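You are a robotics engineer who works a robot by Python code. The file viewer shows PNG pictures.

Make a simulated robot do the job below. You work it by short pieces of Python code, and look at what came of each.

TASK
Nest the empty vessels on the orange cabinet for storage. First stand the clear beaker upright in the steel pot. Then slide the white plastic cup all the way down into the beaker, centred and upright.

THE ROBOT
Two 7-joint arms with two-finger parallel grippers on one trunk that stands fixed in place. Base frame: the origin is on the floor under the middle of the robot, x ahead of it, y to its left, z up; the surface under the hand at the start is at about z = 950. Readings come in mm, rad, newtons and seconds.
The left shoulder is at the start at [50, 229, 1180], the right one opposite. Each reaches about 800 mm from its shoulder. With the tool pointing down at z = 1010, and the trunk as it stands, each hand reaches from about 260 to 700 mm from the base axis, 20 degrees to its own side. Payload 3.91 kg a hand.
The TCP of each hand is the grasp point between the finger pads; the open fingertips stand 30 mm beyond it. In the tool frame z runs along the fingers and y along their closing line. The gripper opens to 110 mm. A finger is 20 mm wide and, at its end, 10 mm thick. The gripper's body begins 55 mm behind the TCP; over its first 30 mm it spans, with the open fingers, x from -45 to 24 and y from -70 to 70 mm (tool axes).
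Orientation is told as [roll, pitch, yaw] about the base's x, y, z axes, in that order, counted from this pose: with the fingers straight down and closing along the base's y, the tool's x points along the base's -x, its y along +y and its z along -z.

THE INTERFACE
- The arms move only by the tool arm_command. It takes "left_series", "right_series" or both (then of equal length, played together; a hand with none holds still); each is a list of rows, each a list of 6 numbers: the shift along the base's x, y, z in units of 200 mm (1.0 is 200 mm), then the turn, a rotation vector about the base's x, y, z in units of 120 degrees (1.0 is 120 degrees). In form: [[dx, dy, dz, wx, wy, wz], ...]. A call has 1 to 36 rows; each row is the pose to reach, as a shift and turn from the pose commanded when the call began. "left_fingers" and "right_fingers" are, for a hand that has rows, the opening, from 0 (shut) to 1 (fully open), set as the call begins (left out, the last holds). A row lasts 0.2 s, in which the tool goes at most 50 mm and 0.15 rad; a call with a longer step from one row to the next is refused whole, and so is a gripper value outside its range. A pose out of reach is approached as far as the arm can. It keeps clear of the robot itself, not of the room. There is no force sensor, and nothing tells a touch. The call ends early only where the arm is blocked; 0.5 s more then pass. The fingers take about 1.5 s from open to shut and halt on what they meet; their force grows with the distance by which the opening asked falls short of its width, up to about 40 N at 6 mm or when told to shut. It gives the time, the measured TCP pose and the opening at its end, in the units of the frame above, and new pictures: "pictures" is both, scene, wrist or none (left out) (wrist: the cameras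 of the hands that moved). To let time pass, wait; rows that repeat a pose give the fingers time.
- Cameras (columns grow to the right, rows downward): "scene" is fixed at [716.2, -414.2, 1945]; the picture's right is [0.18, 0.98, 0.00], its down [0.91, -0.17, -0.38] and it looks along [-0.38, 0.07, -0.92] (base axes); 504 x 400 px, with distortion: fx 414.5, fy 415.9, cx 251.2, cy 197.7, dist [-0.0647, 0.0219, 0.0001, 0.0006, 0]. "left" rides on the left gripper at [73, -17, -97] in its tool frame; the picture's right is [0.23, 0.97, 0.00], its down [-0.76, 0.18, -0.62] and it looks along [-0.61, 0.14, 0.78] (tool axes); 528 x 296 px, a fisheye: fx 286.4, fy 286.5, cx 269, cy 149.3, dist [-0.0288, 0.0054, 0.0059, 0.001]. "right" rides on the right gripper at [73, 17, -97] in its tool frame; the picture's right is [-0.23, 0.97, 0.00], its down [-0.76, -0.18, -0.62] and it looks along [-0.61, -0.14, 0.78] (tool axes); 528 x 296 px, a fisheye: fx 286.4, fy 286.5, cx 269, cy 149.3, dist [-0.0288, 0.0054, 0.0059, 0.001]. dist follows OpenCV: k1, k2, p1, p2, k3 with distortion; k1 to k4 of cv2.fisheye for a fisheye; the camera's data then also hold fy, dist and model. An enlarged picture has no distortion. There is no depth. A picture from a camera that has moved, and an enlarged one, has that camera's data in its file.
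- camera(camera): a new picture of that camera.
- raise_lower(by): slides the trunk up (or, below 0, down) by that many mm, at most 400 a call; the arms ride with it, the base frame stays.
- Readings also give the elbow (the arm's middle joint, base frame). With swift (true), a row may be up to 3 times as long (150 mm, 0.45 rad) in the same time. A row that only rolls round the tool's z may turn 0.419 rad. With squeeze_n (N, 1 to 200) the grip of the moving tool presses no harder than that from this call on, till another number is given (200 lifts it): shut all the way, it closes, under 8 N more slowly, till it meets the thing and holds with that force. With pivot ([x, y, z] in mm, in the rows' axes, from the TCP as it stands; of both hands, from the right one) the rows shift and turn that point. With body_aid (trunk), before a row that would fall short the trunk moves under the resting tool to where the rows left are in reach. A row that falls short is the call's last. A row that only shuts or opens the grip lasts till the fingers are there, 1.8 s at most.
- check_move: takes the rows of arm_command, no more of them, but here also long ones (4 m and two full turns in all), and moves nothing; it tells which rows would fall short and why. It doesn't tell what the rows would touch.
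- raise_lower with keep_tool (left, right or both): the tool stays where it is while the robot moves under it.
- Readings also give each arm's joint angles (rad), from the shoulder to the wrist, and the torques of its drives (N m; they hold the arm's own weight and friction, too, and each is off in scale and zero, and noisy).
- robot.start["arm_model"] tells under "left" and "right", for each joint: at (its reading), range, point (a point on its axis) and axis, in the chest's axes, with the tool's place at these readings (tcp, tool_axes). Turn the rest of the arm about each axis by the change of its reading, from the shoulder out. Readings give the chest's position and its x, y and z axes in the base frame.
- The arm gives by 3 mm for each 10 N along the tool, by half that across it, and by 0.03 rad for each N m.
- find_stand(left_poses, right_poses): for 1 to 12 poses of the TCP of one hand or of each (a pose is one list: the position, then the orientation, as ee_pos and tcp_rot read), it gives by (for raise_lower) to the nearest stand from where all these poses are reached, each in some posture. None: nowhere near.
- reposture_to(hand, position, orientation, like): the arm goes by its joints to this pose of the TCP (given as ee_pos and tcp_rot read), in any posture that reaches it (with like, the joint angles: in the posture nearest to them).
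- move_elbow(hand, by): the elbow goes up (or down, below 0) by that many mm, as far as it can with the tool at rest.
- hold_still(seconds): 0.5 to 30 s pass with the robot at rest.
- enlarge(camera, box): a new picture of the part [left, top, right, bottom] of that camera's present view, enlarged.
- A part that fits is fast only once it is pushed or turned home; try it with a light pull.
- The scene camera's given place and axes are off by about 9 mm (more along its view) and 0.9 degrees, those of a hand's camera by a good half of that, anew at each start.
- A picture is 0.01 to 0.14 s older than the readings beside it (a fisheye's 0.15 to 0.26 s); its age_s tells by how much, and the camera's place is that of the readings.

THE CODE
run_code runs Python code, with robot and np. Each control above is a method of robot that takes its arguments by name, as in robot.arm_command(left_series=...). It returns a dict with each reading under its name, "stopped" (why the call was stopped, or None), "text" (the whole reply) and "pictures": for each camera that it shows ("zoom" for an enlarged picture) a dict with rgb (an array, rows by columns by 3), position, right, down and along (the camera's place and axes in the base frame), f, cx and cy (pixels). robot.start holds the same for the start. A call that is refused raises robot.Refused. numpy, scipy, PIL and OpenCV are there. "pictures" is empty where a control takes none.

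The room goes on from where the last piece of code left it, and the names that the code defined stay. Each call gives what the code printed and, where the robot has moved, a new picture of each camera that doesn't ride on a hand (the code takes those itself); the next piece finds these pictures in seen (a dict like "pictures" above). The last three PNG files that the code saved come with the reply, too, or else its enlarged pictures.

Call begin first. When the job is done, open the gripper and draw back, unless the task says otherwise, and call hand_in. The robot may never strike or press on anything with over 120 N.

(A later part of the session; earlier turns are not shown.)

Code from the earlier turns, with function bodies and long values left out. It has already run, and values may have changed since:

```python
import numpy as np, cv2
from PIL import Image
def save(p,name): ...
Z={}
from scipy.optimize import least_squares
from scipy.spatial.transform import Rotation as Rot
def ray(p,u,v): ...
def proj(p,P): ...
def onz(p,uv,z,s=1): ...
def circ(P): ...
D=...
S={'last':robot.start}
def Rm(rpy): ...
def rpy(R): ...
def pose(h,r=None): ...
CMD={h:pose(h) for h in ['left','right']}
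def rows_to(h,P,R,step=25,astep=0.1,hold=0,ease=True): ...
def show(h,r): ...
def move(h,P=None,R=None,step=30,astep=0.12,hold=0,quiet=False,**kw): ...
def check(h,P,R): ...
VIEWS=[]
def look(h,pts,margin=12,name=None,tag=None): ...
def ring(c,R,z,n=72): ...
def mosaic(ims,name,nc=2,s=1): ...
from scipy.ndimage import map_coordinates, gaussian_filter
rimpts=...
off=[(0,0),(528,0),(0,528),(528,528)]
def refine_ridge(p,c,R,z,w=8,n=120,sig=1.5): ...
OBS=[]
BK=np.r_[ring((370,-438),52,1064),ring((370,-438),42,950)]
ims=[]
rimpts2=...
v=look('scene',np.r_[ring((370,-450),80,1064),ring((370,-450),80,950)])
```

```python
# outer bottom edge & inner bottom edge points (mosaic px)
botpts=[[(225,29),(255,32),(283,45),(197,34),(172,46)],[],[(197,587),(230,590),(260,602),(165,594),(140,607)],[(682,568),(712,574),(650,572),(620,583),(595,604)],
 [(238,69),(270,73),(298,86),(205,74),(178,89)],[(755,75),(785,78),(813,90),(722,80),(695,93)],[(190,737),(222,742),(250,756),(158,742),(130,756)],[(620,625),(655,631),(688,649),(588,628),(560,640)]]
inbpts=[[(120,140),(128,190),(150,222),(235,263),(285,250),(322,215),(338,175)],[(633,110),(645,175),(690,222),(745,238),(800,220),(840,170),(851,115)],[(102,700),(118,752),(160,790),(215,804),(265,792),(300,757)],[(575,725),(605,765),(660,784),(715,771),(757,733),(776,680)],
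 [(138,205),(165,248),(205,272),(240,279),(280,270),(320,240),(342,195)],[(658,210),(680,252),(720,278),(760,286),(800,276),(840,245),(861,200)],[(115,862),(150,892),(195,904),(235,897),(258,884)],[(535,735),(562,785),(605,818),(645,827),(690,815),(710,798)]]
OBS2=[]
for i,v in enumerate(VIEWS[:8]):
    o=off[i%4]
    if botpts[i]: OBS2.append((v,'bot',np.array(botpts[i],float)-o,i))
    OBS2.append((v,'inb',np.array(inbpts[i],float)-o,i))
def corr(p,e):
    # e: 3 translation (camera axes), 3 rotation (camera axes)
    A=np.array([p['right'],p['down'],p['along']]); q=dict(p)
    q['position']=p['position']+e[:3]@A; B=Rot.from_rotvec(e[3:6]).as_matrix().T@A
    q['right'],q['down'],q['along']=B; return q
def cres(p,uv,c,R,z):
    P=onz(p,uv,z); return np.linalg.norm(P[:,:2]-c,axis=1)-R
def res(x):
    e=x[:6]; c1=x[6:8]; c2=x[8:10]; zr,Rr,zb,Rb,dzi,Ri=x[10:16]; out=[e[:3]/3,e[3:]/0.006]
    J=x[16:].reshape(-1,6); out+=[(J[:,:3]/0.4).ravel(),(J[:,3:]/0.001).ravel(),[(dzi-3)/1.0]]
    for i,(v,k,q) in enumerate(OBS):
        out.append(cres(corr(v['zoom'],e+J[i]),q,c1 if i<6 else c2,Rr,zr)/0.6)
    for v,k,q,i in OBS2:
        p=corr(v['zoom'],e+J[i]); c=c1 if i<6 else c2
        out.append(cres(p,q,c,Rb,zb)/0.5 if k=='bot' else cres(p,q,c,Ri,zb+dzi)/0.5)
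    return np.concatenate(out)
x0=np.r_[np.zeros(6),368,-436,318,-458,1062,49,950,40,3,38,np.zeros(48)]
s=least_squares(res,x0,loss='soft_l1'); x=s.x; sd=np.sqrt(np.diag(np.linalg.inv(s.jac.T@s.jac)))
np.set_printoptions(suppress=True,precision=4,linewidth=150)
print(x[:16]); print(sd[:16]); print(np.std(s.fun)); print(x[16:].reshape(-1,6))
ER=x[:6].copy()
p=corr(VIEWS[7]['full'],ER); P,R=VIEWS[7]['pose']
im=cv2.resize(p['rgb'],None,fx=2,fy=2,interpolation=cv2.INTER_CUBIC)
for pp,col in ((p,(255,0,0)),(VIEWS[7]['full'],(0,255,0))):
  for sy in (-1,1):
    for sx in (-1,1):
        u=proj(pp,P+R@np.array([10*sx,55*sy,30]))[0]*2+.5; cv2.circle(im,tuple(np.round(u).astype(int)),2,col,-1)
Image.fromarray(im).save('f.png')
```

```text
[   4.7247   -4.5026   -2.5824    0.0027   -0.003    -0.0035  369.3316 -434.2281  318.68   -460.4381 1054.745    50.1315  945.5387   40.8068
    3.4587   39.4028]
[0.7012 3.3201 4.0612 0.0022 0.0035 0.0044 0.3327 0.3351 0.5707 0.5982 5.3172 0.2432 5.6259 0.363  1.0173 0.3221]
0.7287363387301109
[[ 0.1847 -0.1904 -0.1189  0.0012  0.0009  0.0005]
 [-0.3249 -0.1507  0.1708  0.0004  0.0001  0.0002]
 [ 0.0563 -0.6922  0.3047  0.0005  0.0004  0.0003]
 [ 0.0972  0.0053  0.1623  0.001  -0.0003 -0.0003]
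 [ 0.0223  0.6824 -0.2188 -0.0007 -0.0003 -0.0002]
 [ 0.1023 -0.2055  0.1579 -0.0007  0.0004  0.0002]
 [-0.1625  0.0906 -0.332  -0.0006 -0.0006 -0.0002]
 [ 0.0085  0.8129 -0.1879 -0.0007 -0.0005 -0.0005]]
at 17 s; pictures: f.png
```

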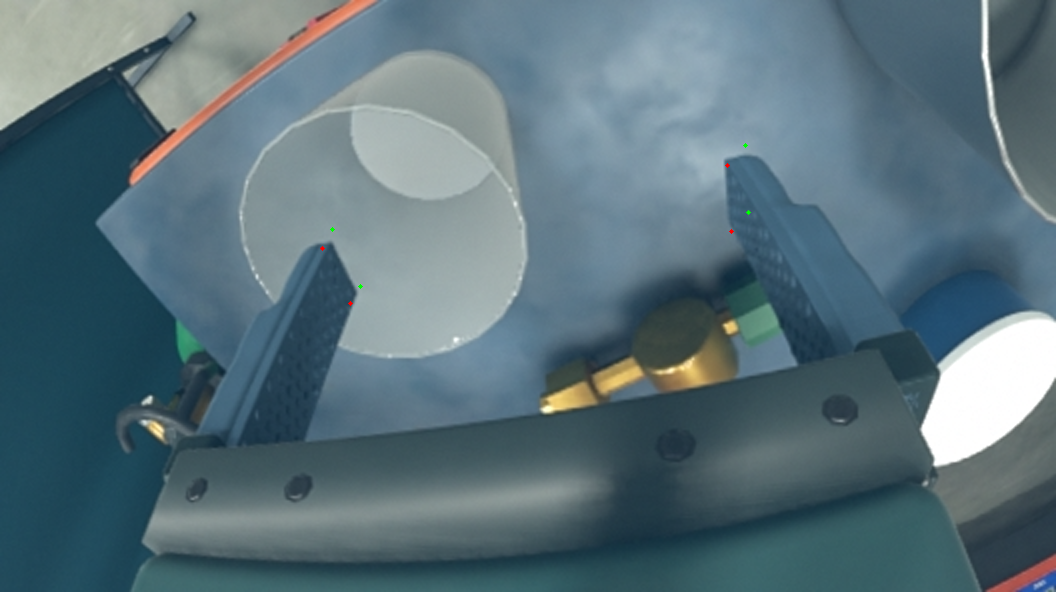

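```python
FT=[]
for b in ([140,105,200,165],[345,65,405,125]):
    z=robot.enlarge(camera='right',box=b)['pictures']['zoom']; FT.append(z)
mosaic([z['rgb'] for z in FT],'z.png')
FTpose=pose('right')
P,R=FTpose
for z,sy in zip(FT,(-1,1)):
    print(proj(corr(z,ER),[P+R@np.array([10*sx,54.85*sy,30]) for sx in (1,-1)]))
```

```text
[[202.6255 184.9466]
 [316.2858 384.3953]]
[[154.1443 188.5271]
 [157.6028 434.1656]]
at 17 s; pictures: z.png
```

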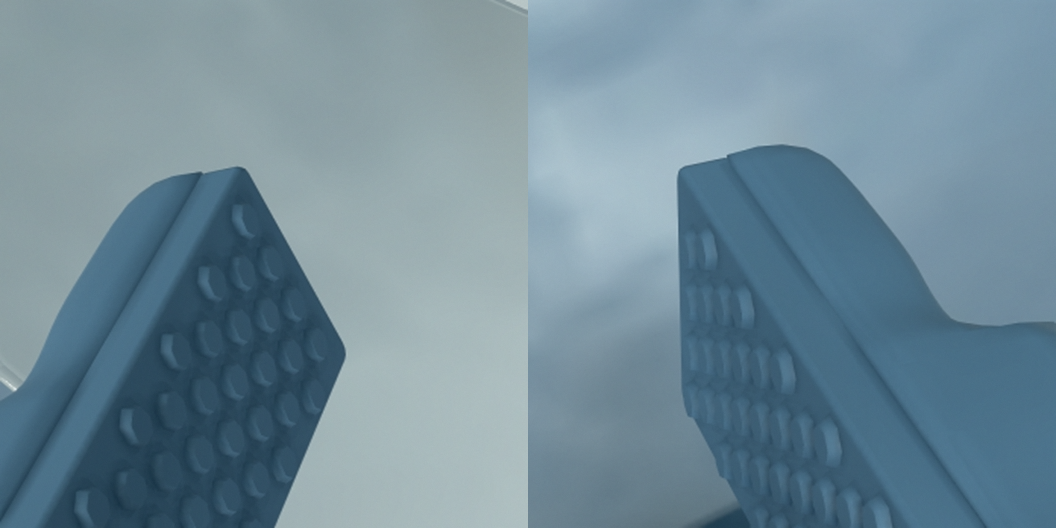

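```python
FTuv=[np.array([(242,164),(348,354)],float),np.array([(149,167),(153,392)],float)]
def res2(y):
    x=y[3:]; w,dy,dz=y[:3]; P,R=FTpose; out=[res(x),[(w-9.7)/0.5,(dy-55.3)/0.5,(dz-30)/0.5]]
    for z,sy,uv in zip(FT,(-1,1),FTuv):
        out.append((proj(corr(z,x[:6]),[P+R@np.array([w*sx,dy*sy,dz]) for sx in (1,-1)])-uv).ravel()/5)
    return np.concatenate(out)
s=least_squares(res2,np.r_[9.7,55.3,30,x],loss='soft_l1'); y=s.x; sd=np.sqrt(np.diag(np.linalg.inv(s.jac.T@s.jac)))
print(y[:19]); print(sd[:19]); print(s.fun[-8:])
ER=y[3:9].copy(); XB=y[3:].copy()
```

```text
[   9.5057   55.0579   30.0351    4.1748   -1.6257   -6.7186    0.0034   -0.0046   -0.0005  368.8358 -434.6555  317.6735 -460.0927 1058.9158
   50.314   949.119    40.9884    3.4751   39.567 ]
[0.2647 0.4104 0.4997 0.4751 0.5544 1.1598 0.0022 0.0024 0.0028 0.3594 0.3859 0.5472 0.5577 0.9834 0.2365 1.8541 0.3611 1.0251 0.3181]
[-1.4591 -0.2754 -1.8844 -0.9741 -0.4985  0.0375 -0.3636  0.8668]
at 17 s; pictures: none, as the robot has not moved
```

```python
def zoomto(h,pts,margin=10,tag=None,E=None):
    r=robot.camera(camera=h); p=r['pictures'][h]; S['last']=r if h+'_ee_pos' in r else S['last']
    E=CAL.get(h,np.zeros(6))
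    uv=proj(corr(p,E),pts); lo=uv.min(0)-margin; hi=uv.max(0)+margin
    box=[int(max(0,lo[0])),int(max(0,lo[1])),int(min(p['rgb'].shape[1],hi[0])),int(min(p['rgb'].shape[0],hi[1]))]
    z=robot.enlarge(camera=h,box=box)['pictures']['zoom']
    v=dict(cam=h,full=p,zoom=z,tag=tag,pose=pose(h) if h!='scene' else None,cz=corr(z,E),cf=corr(p,E)); VIEWS.append(v)
    return v
CAL={'right':ER}
move('right',[358,-421,1180],quiet=True)
PT=np.r_[ring((535,-256),97,1082),ring((535,-256),85,950)]
PV=[]
for P,y in [((470,-260,1200),0),((500,-300,1160),0.25)]:
    R=Rm([0,0,y]); check('right',P,R)
```

```text
every row is in reach
every row is in reach
at 18 s; pictures: scene
```

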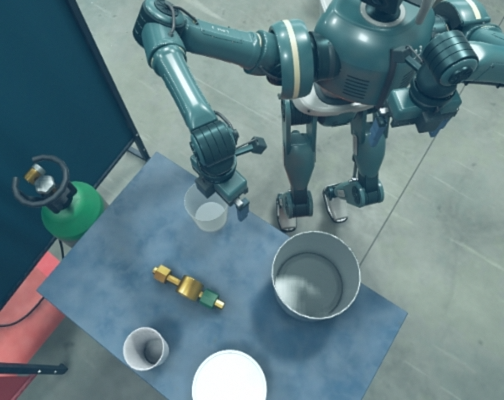

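```python
for P,y in [((490,-280,1220),0),((500,-240,1200),-0.8)]:
    R=Rm([0,0,y]); move('right',P,R,hold=2); PV.append(zoomto('right',PT,tag='pot'))
mosaic([v['zoom']['rgb'] for v in PV],'m.png'); mosaic([v['full']['rgb'] for v in PV],'f.png')
```

```text
right t 21.6 pos [490.6, -280.4, 1220.1] rot [0.005, 0.0, -0.001] gap 109.7 stopped None 
    q [-0.712, 2.461, 0.937, 1.365, -0.946, 1.686, -2.632] elbow [221.1, -411.7, 1363.7] chest z 1180.3
right t 24.1 pos [499.6, -240.2, 1199.9] rot [0.002, 0.001, -0.798] gap 109.7 stopped None 
    q [-0.766, 2.534, 0.96, 1.377, -0.935, 1.625, -1.759] elbow [243.8, -394.1, 1359.5] chest z 1180.5
at 24 s; pictures: scene, m.png, f.png
```

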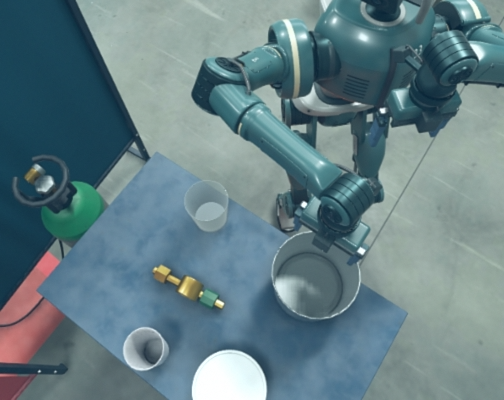

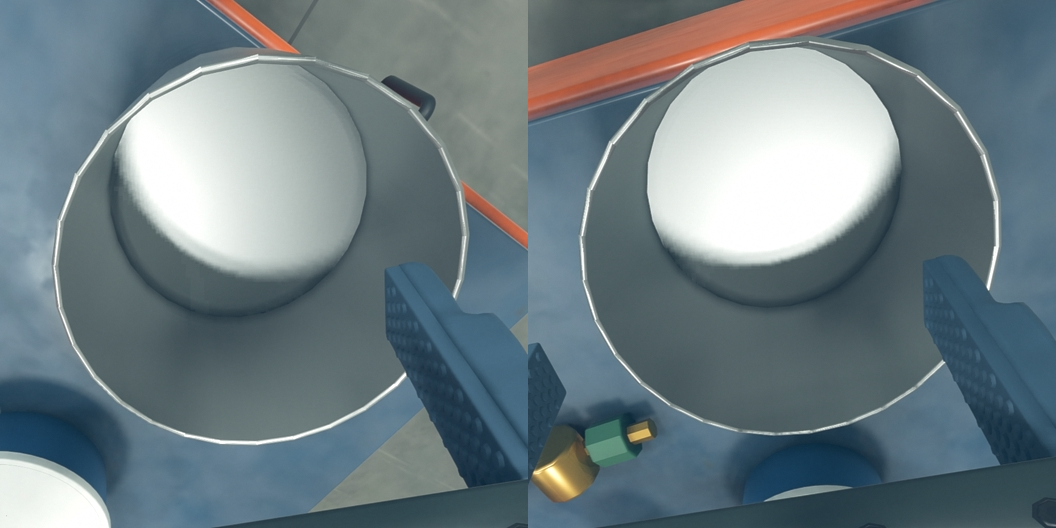

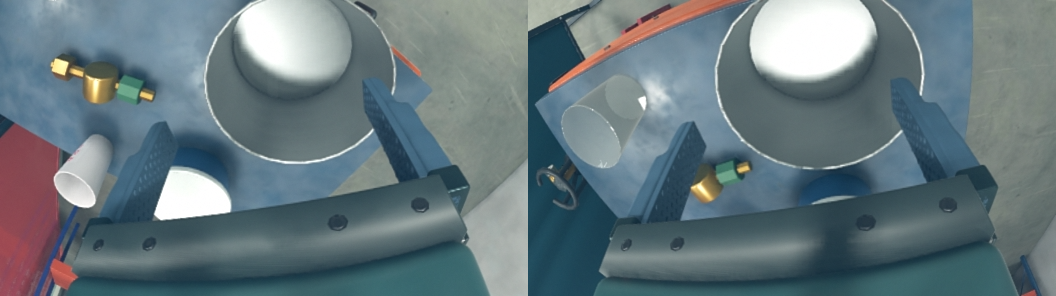

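```python
prim=[[(255,58),(345,69),(417,117),(459,192),(466,238),(395,382),(313,429),(220,441),(135,413),(75,351),(55,266),(76,176),(124,117),(200,68)],[(810,41),(890,62),(955,109),(993,185),(997,232),(925,379),(850,423),(775,434),(680,409),(610,340),(582,237),(612,143),(690,66),(760,43)]]
pinb=[[(113,185),(125,245),(165,296),(230,317),(295,302),(345,255),(366,180),(355,120),(320,78)],[(648,180),(662,240),(710,290),(775,307),(840,288),(885,240),(901,165),(880,100),(830,58),(780,48),(715,65),(665,115)]]
PO=[]
for v,a,b,o in zip(PV,prim,pinb,off):
    a=np.array(a,float)-o; b=np.array(b,float)-o
    c,R,_=circ(onz(v['cz'],a,1080)); q=refine_ridge(v['cz'],c,R,1080,w=5,sig=1); PO.append((v,q,b))
    print(circ(onz(v['cz'],q,1080)),circ(onz(v['cz'],b,952)))
def rp(x):
    return np.concatenate([np.r_[cres(v['cz'],q,x[:2],x[3],x[2]),cres(v['cz'],b,x[:2],x[5],x[4])*2] for v,q,b in PO])
s=least_squares(rp,[535,-256,1080,92,952,81],loss='soft_l1'); POT=s.x; print('pot',POT,np.std(s.fun))
# scene camera correction
def s2(a): return (np.array(a,float)+.5)/2-.5
def rs(y):
    e=y[:6]; out=[e[:3]/6,e[3:]/0.01]
    p=corr(Z['beaker'],e); d=D['beaker']; c=XB[6:8]
    out+=[cres(p,s2(d['rim']),c,XB[11]+.3,XB[10]),cres(p,s2(d['bot']),c,XB[13],XB[12]),cres(p,s2(d['inb']),c,XB[15],XB[12]+XB[14])]
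    p=corr(Z['pot'],e); d=D['pot']; c=POT[:2]
    out+=[cres(p,s2(d['rim']),c,POT[3]+.4,POT[2]),cres(p,s2(d['inb']),c,POT[5],POT[4]),cres(p,s2(d['bot']),c,y[6],949)]
    p=corr(Z['cup'],e); d=D['cup']; c=y[7:9]
    out+=[cres(p,s2(d['rim']),c,y[10],y[9]),cres(p,s2(d['bot']),c,y[11],949),cres(p,s2(d['inb']),c,y[12],952)]
    return np.concatenate(out)
s=least_squares(rs,np.r_[np.zeros(6),83,620,-630,1075,40,28,27]); print(s.x,np.std(s.fun)); CAL['scene']=s.x[:6].copy(); CUP=s.x[7:].copy()
```

```text
(array([ 533.9901, -253.9746]), np.float64(91.87311115839671), np.float64(0.2851471854803988)) (array([ 536.1112, -252.3865]), np.float64(80.63510000659628), np.float64(0.6582475509192358))
(array([ 534.6317, -253.3165]), np.float64(92.29954142009596), np.float64(0.34382405887973483)) (array([ 536.0622, -254.1526]), np.float64(81.18993114654343), np.float64(0.598757318363914))
pot [ 534.9569 -253.7591 1078.5615   92.6674  954.5868   80.4617] 0.702006164986178
[  -2.7765   -7.6654    3.5738    0.012    -0.0094    0.0071   84.417   618.2893 -631.4858 1063.6778   41.1873   29.1253   27.6173] 0.45357008174878244
at 24 s; pictures: none, as the robot has not moved
```

```python
r=robot.move_elbow(hand='right',by=-35); S['last']=r; show('right',r)
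check('right',[535,-254,1215],Rm([0,0,-0.8]))
check('right',[535,-254,1050],Rm([0,0,-0.8]))
check('right',[318,-460,1120],Rm([0,0,-0.8]))
move('right',[330,-450,1200],Rm([0,0,-0.8]),quiet=True)
move('right',[317.7,-460.1,1110],hold=3)
def measure_rim(v,c,R,z,w=12,key='cz'):
    q=refine_ridge(v[key],c,R,z,w=w)
    for it in range(2):
        P=onz(v[key],q,z); s=least_squares(lambda x:np.linalg.norm(P[:,:2]-x[:2],axis=1)-x[2],[c[0],c[1],R],loss='cauchy',f_scale=0.5)
        if it==0: q=refine_ridge(v[key],s.x[:2],s.x[2],z,w=5)
    return s.x,len(q),np.median(abs(s.fun))
def overlay(p,curves,cols=None):
    im=p['rgb'].copy()
    for k,C in enumerate(curves):
        for u in proj(p,C): 
            if np.all(np.abs(u)<5000): cv2.circle(im,tuple(int(a) for a in np.round(u)),1,(cols or [(255,0,0),(0,255,0),(255,255,0),(255,0,255),(0,255,255),(255,128,0)])[k],-1)
    return im
v=zoomto('right',np.r_[ring((318,-460),56,1059),ring((318,-460),42,949)],margin=20)
m=measure_rim(v,(317.7,-460.1),50.3,1059); print(m)
mosaic([overlay(v['cz'],[ring(m[0][:2],m[0][2],1059,36),ring(m[0][:2],41,949,36)]),v['full']['rgb']],'m.png')
```

```text
right t 24.9 pos [499.6, -240.1, 1200.3] rot [0.002, 0.001, -0.798] gap 109.7 stopped None 
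    q [-0.904, 2.475, 1.201, 1.377, -1.082, 1.735, -1.689] elbow [258.0, -405.9, 1333.7] chest z 1180.6
every row is in reach
every row is in reach
every row is in reach
right t 30.2 pos [317.4, -460.7, 1111.0] rot [0.0, 0.002, -0.795] gap 109.7 stopped None 
    q [0.625, 1.77, -0.347, 1.957, -1.309, 1.772, -2.026] elbow [32.6, -532.9, 1232.3] chest z 1180.7
(array([ 316.0596, -460.7347,   50.1642]), 92, np.float64(0.11228056720702284))
at 30 s; pictures: scene, m.png
```

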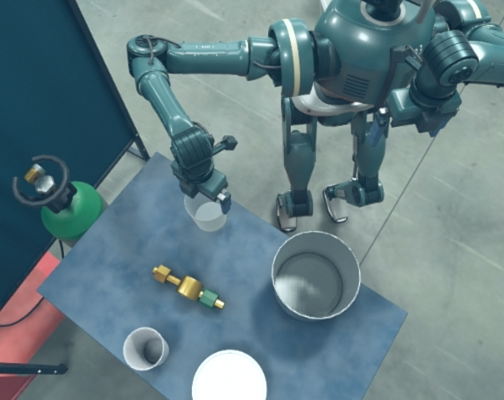

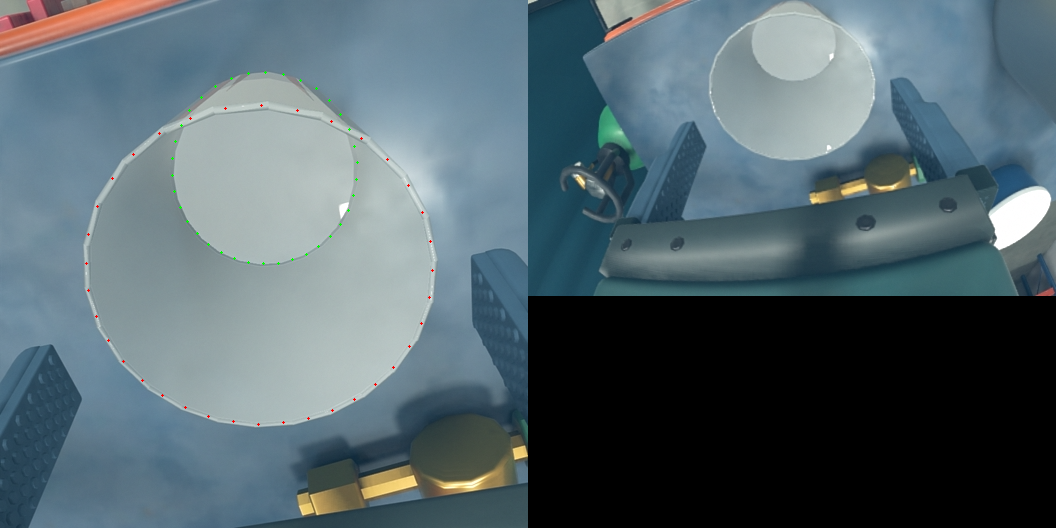

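```python
move('right',[316.5,-460.4,1093],step=12,hold=3)
v=zoomto('right',np.r_[ring((316,-460),60,1059),ring((316,-460),42,949)],margin=20)
m=measure_rim(v,(316.1,-460.7),50.2,1059); print(m)
P,R=v['pose']; print('rim centre in tool',R.T@(np.r_[m[0][:2],1059]-P))
mosaic([overlay(v['cz'],[ring(m[0][:2],m[0][2],1059,36),ring(m[0][:2],41,949,36)]),v['full']['rgb']],'m.png')
```

```text
right t 31.5 pos [316.3, -461.1, 1092.6] rot [0.0, 0.002, -0.795] gap 109.7 stopped None 
    q [0.637, 1.805, -0.438, 1.986, -1.312, 1.686, -2.035] elbow [30.9, -532.7, 1243.1] chest z 1180.7
(array([ 315.4902, -459.752 ,   50.0721]), 86, np.float64(0.112994361811797))
rim centre in tool [ 1.4622  0.3659 33.603 ]
at 32 s; pictures: scene, m.png
```

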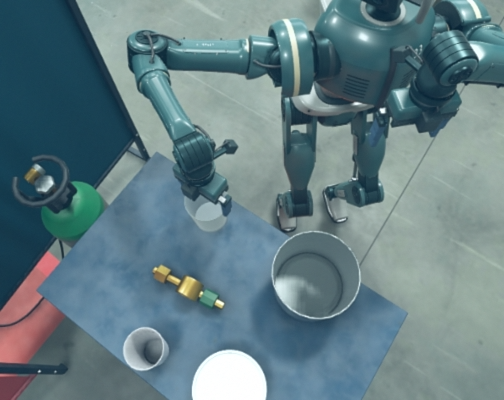

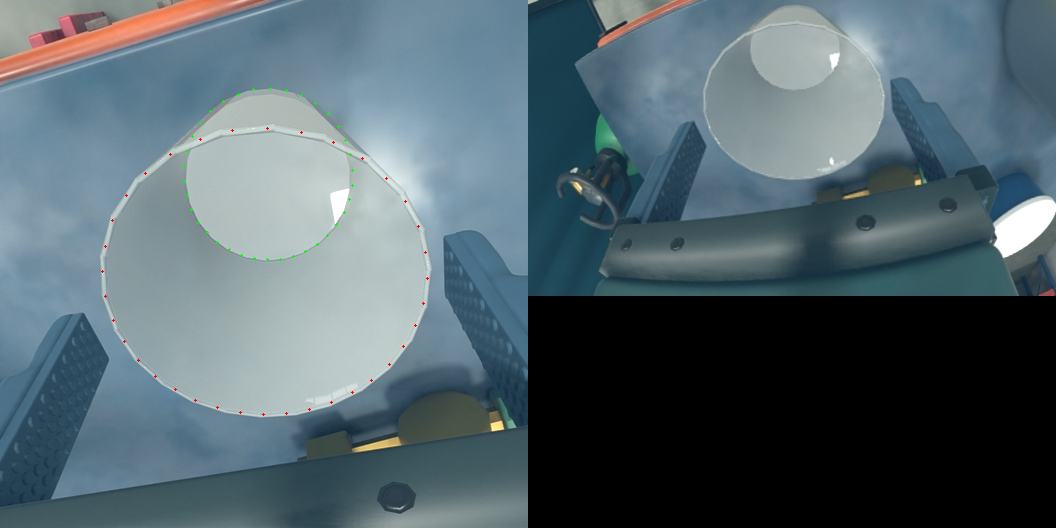

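```python
move('right',[316.2,-459.9,1052],step=10,hold=2)
v0=zoomto('right',np.r_[ring((316,-460),60,1059),ring((316,-460),42,949)],margin=20)
m=measure_rim(v0,(316.1,-460.3),50.2,1059); print(m)
def grip(h,f,n=8,**kw):
    r=robot.arm_command(**{h+'_series':[[0]*6]*n,h+'_fingers':f},**kw); S['last']=r; show(h,r); return r
if np.linalg.norm(m[0][:2]-[316,-460])<3:
    grip('right',0,squeeze_n=14)
v=zoomto('right',np.r_[ring((316,-460),60,1059),ring((316,-460),42,949)],margin=20)
m=measure_rim(v,(316.1,-460.3),50.2,1059); print(m)
mosaic([v0['full']['rgb'],v['full']['rgb']],'m.png',1,1.5)
```

```text
right t 33.5 pos [315.2, -460.5, 1053.0] rot [0.0, 0.002, -0.795] gap 109.7 stopped None 
    q [0.625, 1.827, -0.567, 2.023, -1.353, 1.545, -2.04] elbow [22.1, -533.1, 1247.6] chest z 1180.7
(array([ 316.362 , -459.5466,   50.2424]), 71, np.float64(0.11028261144296891))
right t 36.1 pos [315.3, -460.6, 1053.1] rot [0.001, 0.002, -0.795] gap 97.7 stopped None 
    q [0.625, 1.827, -0.569, 2.025, -1.353, 1.543, -2.04] elbow [24.4, -529.9, 1246.5] chest z 1180.7
(array([ 314.4969, -459.1064,   48.2745]), 67, np.float64(0.19016315186763677))
at 36 s; pictures: scene, m.png
```

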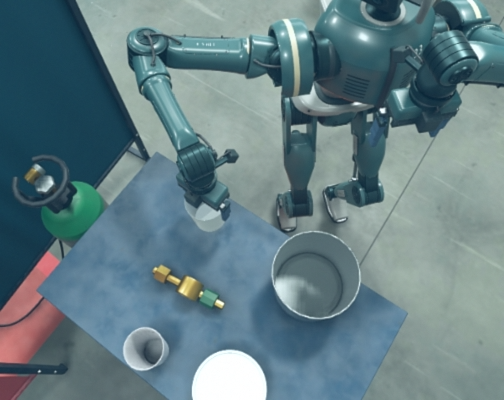

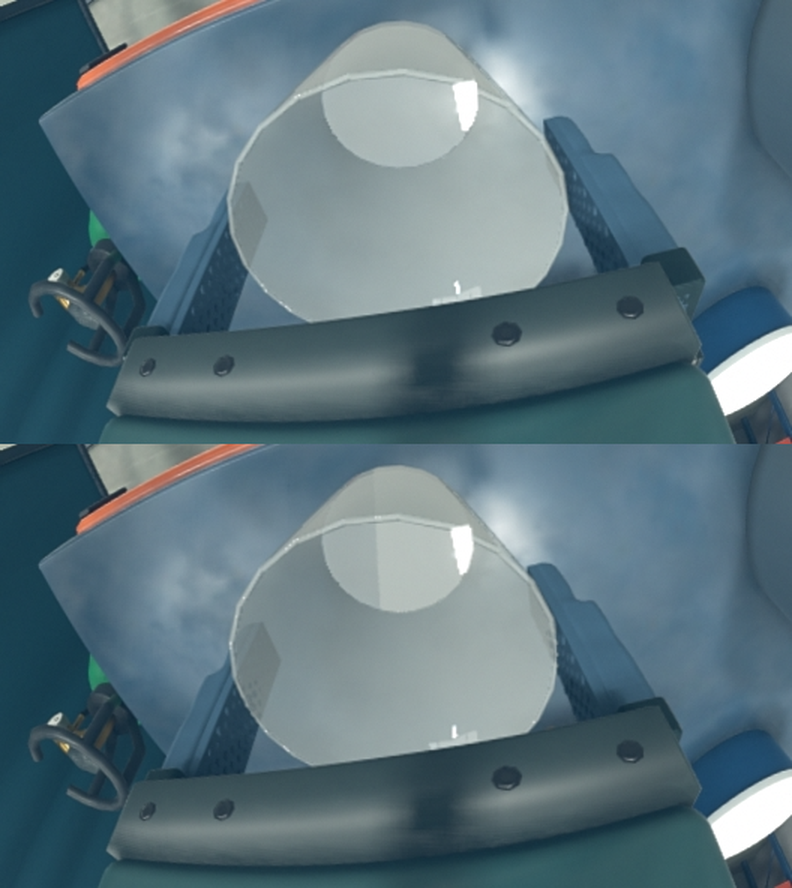

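```python
va=v
grip('right',0,n=5,squeeze_n=7)
v=zoomto('right',np.r_[ring((316,-460),60,1059),ring((316,-460),42,949)],margin=20)
m=measure_rim(v,(316.1,-460.3),50.2,1059); print(m)
mosaic([v0['zoom']['rgb'],va['zoom']['rgb'],v['zoom']['rgb']],'m.png',2)
```

```text
right t 37.2 pos [315.3, -460.6, 1053.1] rot [0.0, 0.002, -0.795] gap 98.1 stopped None 
    q [0.625, 1.827, -0.569, 2.025, -1.353, 1.543, -2.04] elbow [24.4, -529.9, 1246.5] chest z 1180.7
(array([ 314.6475, -459.1449,   48.4975]), 68, np.float64(0.1842891925571486))
at 37 s; pictures: scene, m.png
```

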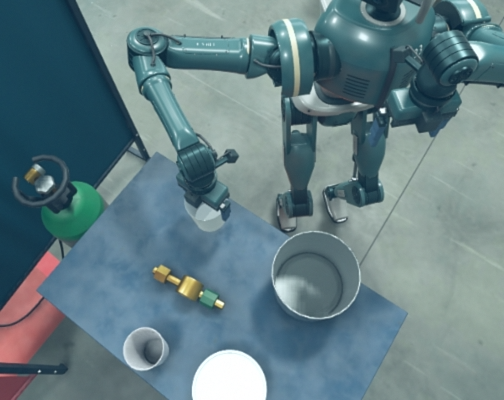

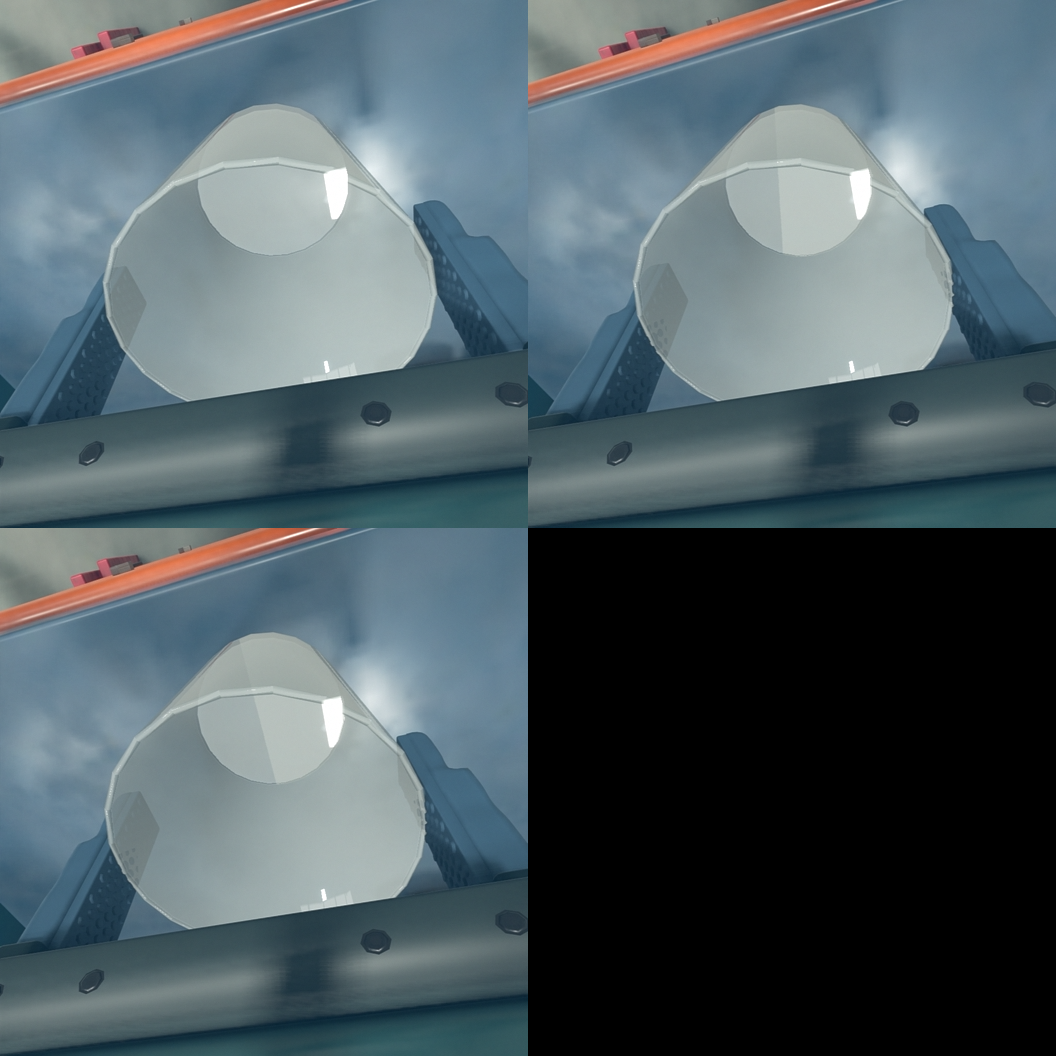

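```python
move('right',CMD['right'][0]+[0,0,25],step=8,hold=2)
P,R=pose('right')
v=zoomto('right',np.r_[ring((316,-460),60,P[2]+6),ring((316,-460),42,P[2]-104)],margin=20)
m=measure_rim(v,(315,-459.5),49,P[2]+6); print(m)
vs=zoomto('scene',np.r_[ring((316,-460),70,1100),ring((316,-460),60,949)],margin=5)
mosaic([v['zoom']['rgb'],vs['zoom']['rgb']],'m.png',2)
```

```text
right t 38.7 pos [315.8, -459.6, 1077.1] rot [0.001, 0.002, -0.795] gap 98.2 stopped None 
    q [0.634, 1.812, -0.487, 2.0, -1.326, 1.632, -2.037] elbow [25.2, -533.0, 1244.2] chest z 1180.7
(array([ 316.8749, -459.1665,   48.4224]), 67, np.float64(0.1899985930596415))
at 39 s; pictures: scene, m.png
```

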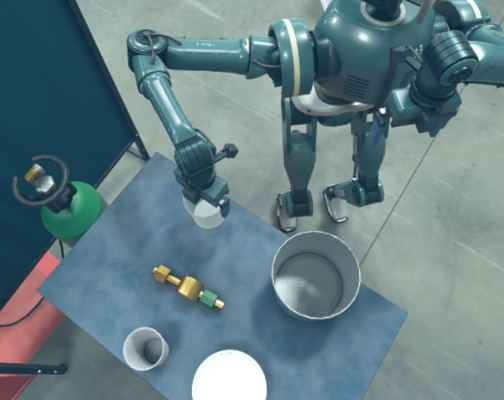

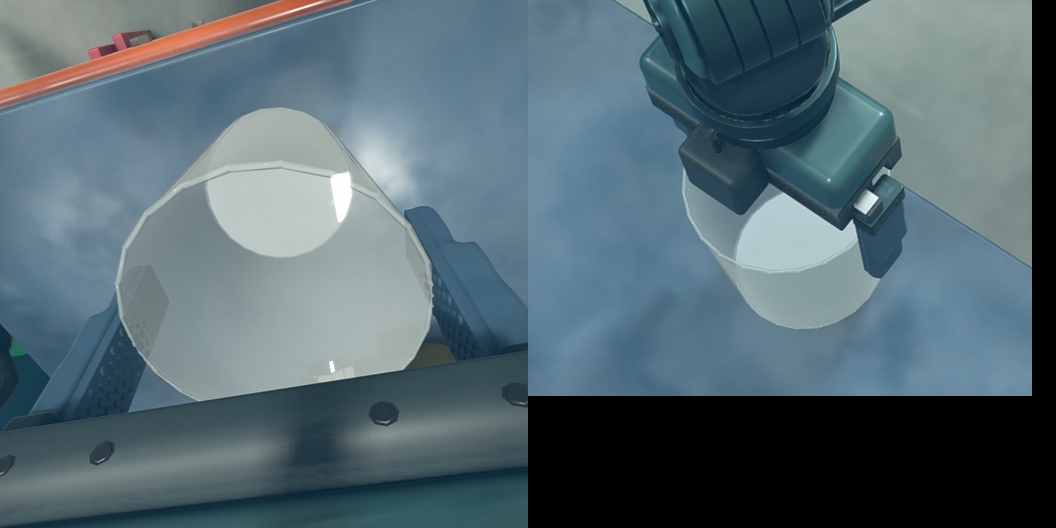

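```python
move('right',[318,-458,1212],step=22,quiet=True)
check('right',[535,-254,1212],CMD['right'][1])
move('right',[535,-254,1212],step=22,hold=3)
P,R=pose('right')
v=zoomto('right',np.r_[ring(P,60,P[2]+6),ring(P,42,P[2]-104),ring(POT,95,1079)],margin=10)
m=measure_rim(v,P[:2],48.5,P[2]+6); print(m)
vs=zoomto('scene',np.r_[ring(POT,110,1200),ring(POT,110,949)],margin=5)
print(measure_rim(vs,POT[:2],92.7,1078.6))
mosaic([overlay(v['cz'],[ring(POT,92.7,1078.6,36),ring(P,41,P[2]-104,24)]),overlay(vs['cz'],[ring(POT,92.7,1078.6,36)])],'m.png',2)
```

```text
every row is in reach
right t 45.9 pos [535.7, -254.7, 1210.7] rot [0.0, 0.002, -0.795] gap 98.2 stopped None 
    q [-0.937, 2.564, 1.178, 1.15, -1.087, 1.765, -1.829] elbow [273.0, -384.9, 1334.6] chest z 1181.4
(array([ 534.405 , -252.7076,   47.9328]), 71, np.float64(0.24022756425488723))
(array([ 534.3604, -254.1364,   92.6724]), 77, np.float64(0.1768275149002818))
at 46 s; pictures: scene, m.png
```

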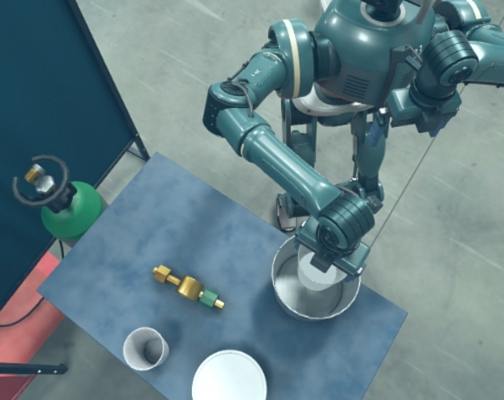

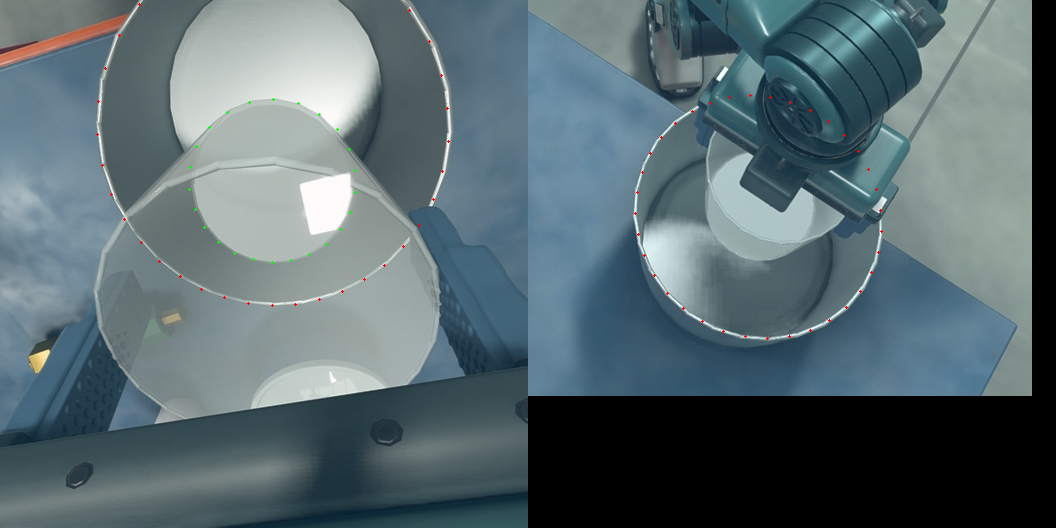

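```python
move('right',[535,-254,1110],step=20,quiet=True)
move('right',[535,-254,1064],step=10,hold=2)
def zbox(h,box): 
    r=robot.enlarge(camera=h,box=box); return r['pictures']['zoom']
def rimrow(z):
    g=gaussian_filter(z['rgb'].astype(float).mean(2),1.5)[:,230:300].mean(1); d=np.gradient(g); return g
box=[225,5,305,85]
seq=[zbox('right',box)]
for zt in (1060,1057):
    move('right',[535,-254,zt],step=3,hold=2); seq.append(zbox('right',box))
mosaic([z['rgb'] for z in seq],'m.png',3,0.8)
```

```text
right t 49.8 pos [534.4, -254.9, 1065.3] rot [-0.002, -0.002, -0.798] gap 98.2 stopped None 
    q [-1.094, 2.463, 1.047, 1.41, -1.175, 1.433, -1.737] elbow [280.5, -410.4, 1287.6] chest z 1181.0
right t 50.7 pos [534.1, -254.0, 1062.1] rot [-0.001, -0.001, -0.796] gap 98.2 stopped None 
    q [-1.1, 2.463, 1.044, 1.414, -1.176, 1.426, -1.735] elbow [278.4, -408.8, 1287.3] chest z 1181.0
right t 51.6 pos [534.8, -254.3, 1057.5] rot [0.001, -0.001, -0.796] gap 98.2 stopped None 
    q [-1.105, 2.463, 1.04, 1.417, -1.18, 1.417, -1.735] elbow [279.2, -411.7, 1284.8] chest z 1181.0
at 52 s; pictures: scene, m.png
```

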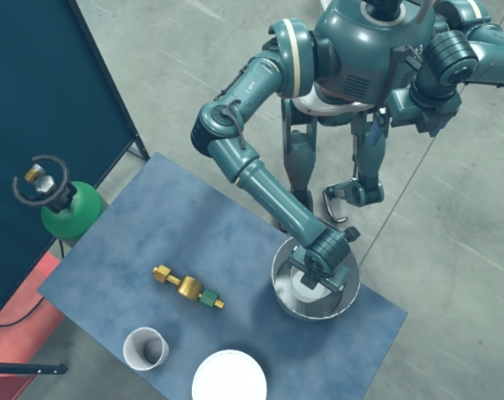

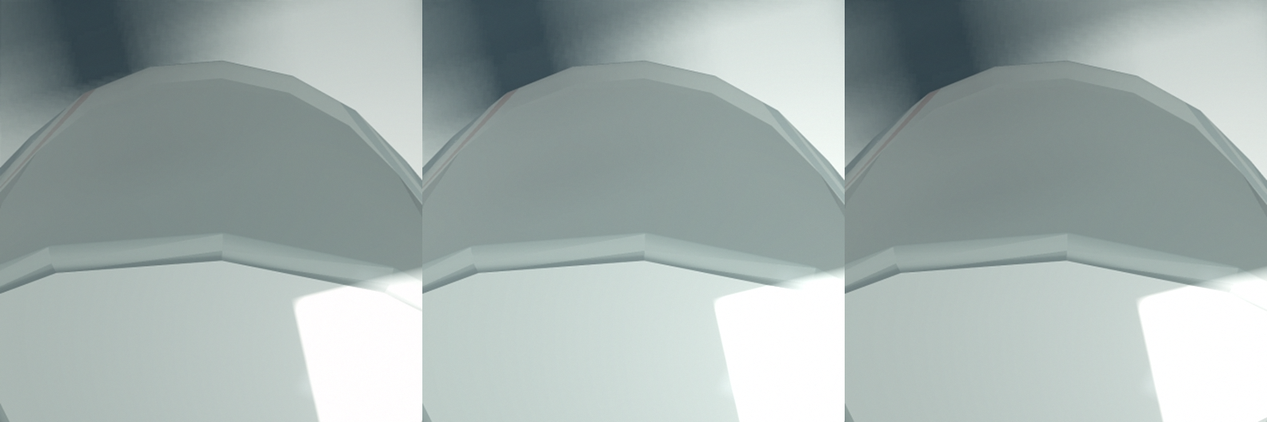

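```python
seq=[seq[-1]]
for zt in (1055,1053.5):
    r=move('right',[535,-254,zt],step=3,hold=2); seq.append(zbox('right',box)); print(r['right_joint torques'])
mosaic([z['rgb'] for z in seq],'m.png',3,0.8)
```

```text
right t 52.3 pos [534.9, -254.2, 1057.0] rot [0.001, -0.001, -0.796] gap 98.2 stopped None 
    q [-1.107, 2.463, 1.04, 1.417, -1.18, 1.415, -1.735] elbow [280.4, -410.1, 1284.7] chest z 1181.0
[13.35, 2.29, 5.45, -0.63, -0.07, -0.02, 0.01]
right t 53.0 pos [534.3, -255.3, 1056.4] rot [-0.001, -0.003, -0.796] gap 98.1 stopped None 
    q [-1.107, 2.464, 1.038, 1.415, -1.18, 1.414, -1.735] elbow [280.4, -410.1, 1284.7] chest z 1181.0
OFF BY 3.2542280190546915 time: 53.0
left_ee_pos: [346.8, -61.5, 1294.3]
left_tcp_rot: [-0.003, -0.001, 0.002]
left_finger_gap: 110.0
left_joint angles: [2.161, -0.003, -1.285, 1.278, -1.044, 1.963, -1.663]
left_joint torques: [11.27, 3.27, 5.06, -3.51, 0.0, -0.01, 0.05]
left_elbow: [305.8, 209.3, 1359.3]
right_ee_pos: [534.3, -255.3, 1056.4]
right_tcp_rot: [-0.001, -0.003, -0.796]
right_finger_gap: 98.1
right_joint angles: [-1.107, 2.464, 1.038, 1.415, -1.18, 1.414, -1.735]
right_joint torques: [11.95, 2.52, 4.41, 0.01, 0.06, -0.04, 0.03]
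right_elbow: [280.4, -410.1, 1284.7]
right joints allow a turn about the tool's z of: [4.712, -1.222]
trunk travel left (down, up): [-400.0, 103.0]
chest position: [0.1, 1.0, 1181.0]
chest axes: [[1.0, 0.0, 0.0005], [0.0, 1.0, -0.0002], [-0.0005, 0.0002, 1.0]]
[11.95, 2.52, 4.41, 0.01, 0.06, -0.04, 0.03]
at 53 s; pictures: scene, m.png
```

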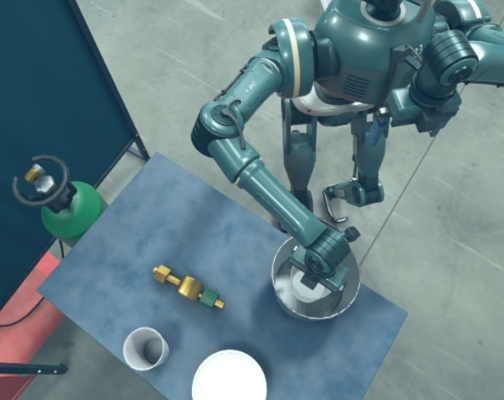

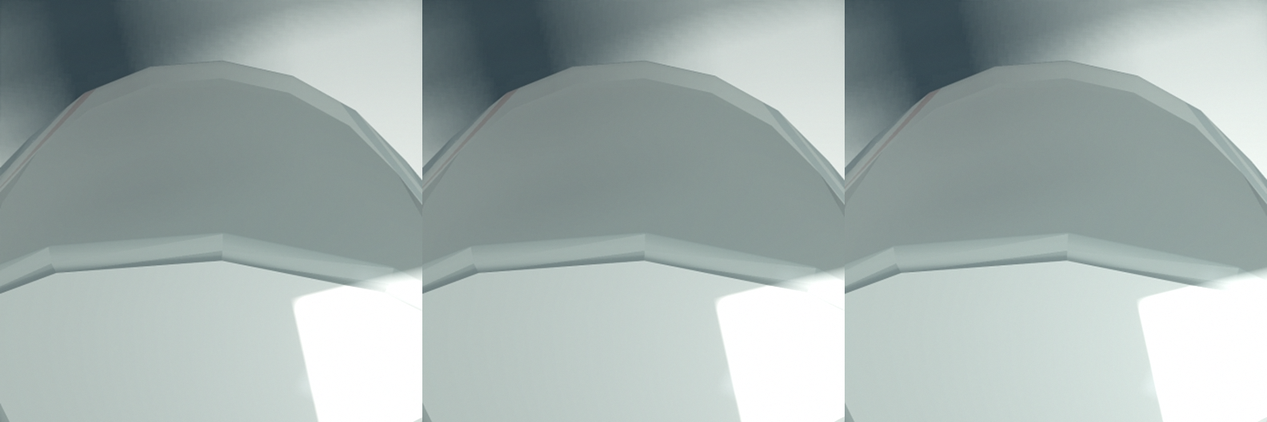

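```python
move('right',[535,-254,1056],step=3,hold=1)
grip('right',1,n=5)
move('right',[535,-254,1100],step=10,quiet=True)
move('right',[535,-254,1135],step=20,hold=2)
v=zoomto('right',np.r_[ring(POT,60,1063),ring(POT,42,953)],margin=25)
m=measure_rim(v,POT[:2],50.2,1062.5); print(m)
mosaic([overlay(v['cz'],[ring(m[0],m[0][2],1062.5,36),ring(m[0],41,952.5,24)]),v['full']['rgb']],'m.png',2)
```

```text
right t 53.7 pos [534.6, -255.8, 1056.7] rot [-0.001, -0.001, -0.796] gap 98.2 stopped None 
    q [-1.105, 2.461, 1.037, 1.417, -1.178, 1.415, -1.735] elbow [278.2, -413.5, 1285.2] chest z 1180.9
right t 55.1 pos [534.5, -255.9, 1056.7] rot [-0.001, -0.001, -0.796] gap 109.8 stopped None 
    q [-1.105, 2.461, 1.037, 1.419, -1.18, 1.414, -1.735] elbow [278.2, -413.5, 1285.2] chest z 1181.0
right t 58.0 pos [535.6, -252.0, 1135.7] rot [-0.001, -0.001, -0.796] gap 109.8 stopped None 
    q [-0.991, 2.505, 1.082, 1.316, -1.101, 1.58, -1.778] elbow [275.2, -398.5, 1315.3] chest z 1179.8
(array([ 534.2748, -256.473 ,   49.7082]), 76, np.float64(0.20347678202492503))
at 58 s; pictures: scene, m.png
```

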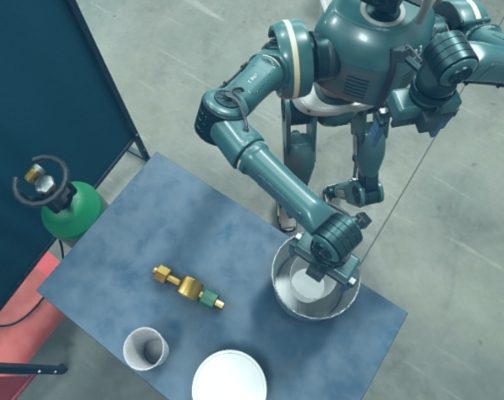

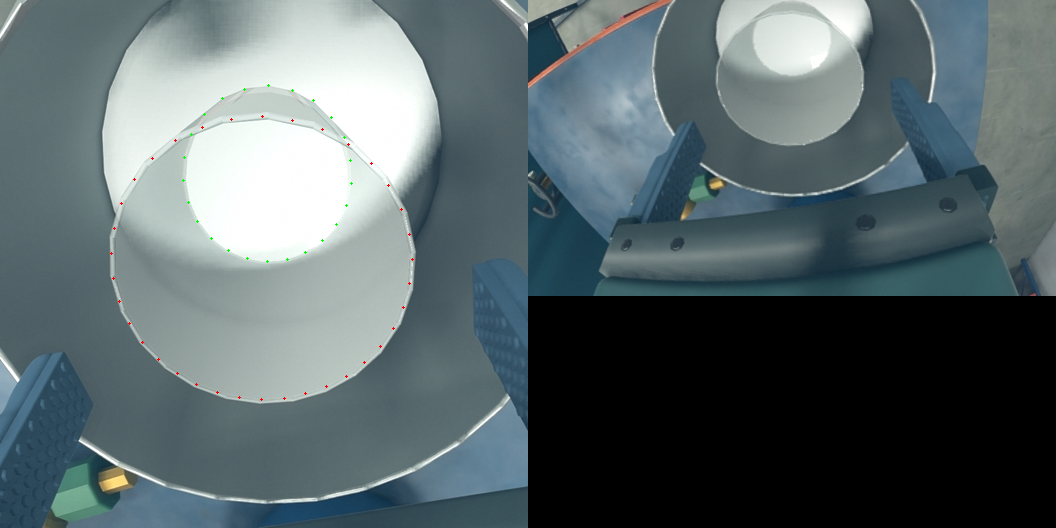

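```python
move('right',[520,-290,1175],step=25,quiet=True)
CU=np.r_[ring((618,-631.5),46,1070),ring((618,-631.5),32,949)]
CV=[]
for P,y,pt in [((500,-530,1175),-0.7,0),((540,-590,1150),-0.5,-0.45)]:
    R=Rm([0,pt,y]); check('right',P,R)
P,y,pt=(500,-530,1175),-0.7,0
move('right',P,Rm([0,pt,y]),hold=2); CV.append(zoomto('right',CU,margin=15,tag='cup'))
mosaic([CV[0]['zoom']['rgb'],CV[0]['full']['rgb']],'m.png')
```

```text
every row is in reach
every row is in reach
right t 62.3 pos [500.6, -530.7, 1175.1] rot [0.002, 0.002, -0.702] gap 109.8 stopped None 
    q [-0.857, 2.244, 0.846, 0.846, -1.168, 1.754, -2.609] elbow [215.3, -462.3, 1302.4] chest z 1179.3
at 62 s; pictures: scene, m.png
```

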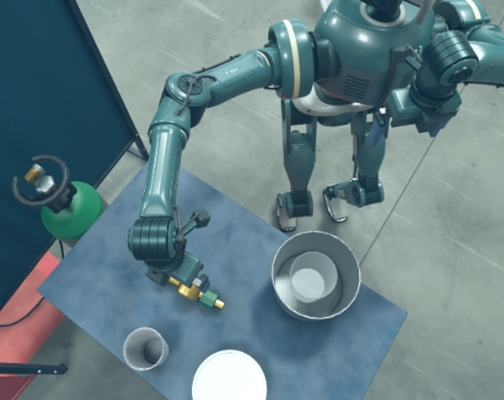

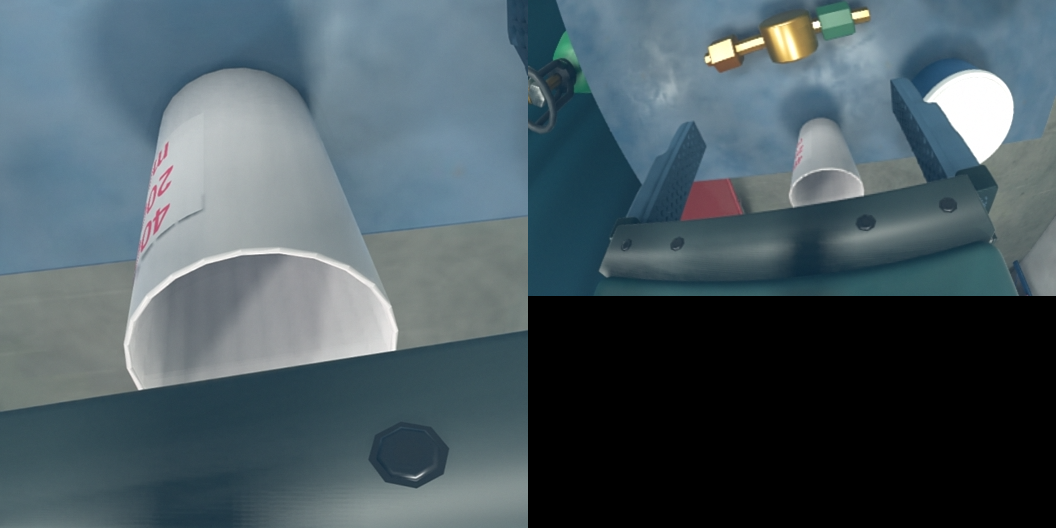

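```python
for P,y,pt in [((560,-590,1150),-0.6,-0.45),((580,-605,1120),-0.6,-0.8)]:
    R=Rm([0,pt,y]); check('right',P,R)
    move('right',P,R,hold=2,step=20); CV.append(zoomto('right',CU,margin=15,tag='cup'))
mosaic([CV[1]['zoom']['rgb'],CV[2]['zoom']['rgb'],CV[1]['full']['rgb'],CV[2]['full']['rgb']],'m.png')
```

```text
every row is in reach
right t 64.2 pos [559.0, -591.3, 1150.7] rot [0.001, -0.446, -0.597] gap 109.8 stopped None 
    q [-0.899, 2.152, 0.853, 0.944, -1.408, 1.269, -2.679] elbow [200.8, -481.0, 1282.7] chest z 1181.3
every row is in reach
right t 65.7 pos [578.1, -604.3, 1119.7] rot [0.004, -0.803, -0.603] gap 109.8 stopped None 
    q [-0.85, 2.002, 0.738, 1.257, -1.798, 0.876, -2.34] elbow [168.1, -504.7, 1265.1] chest z 1181.3
at 66 s; pictures: scene, m.png
```

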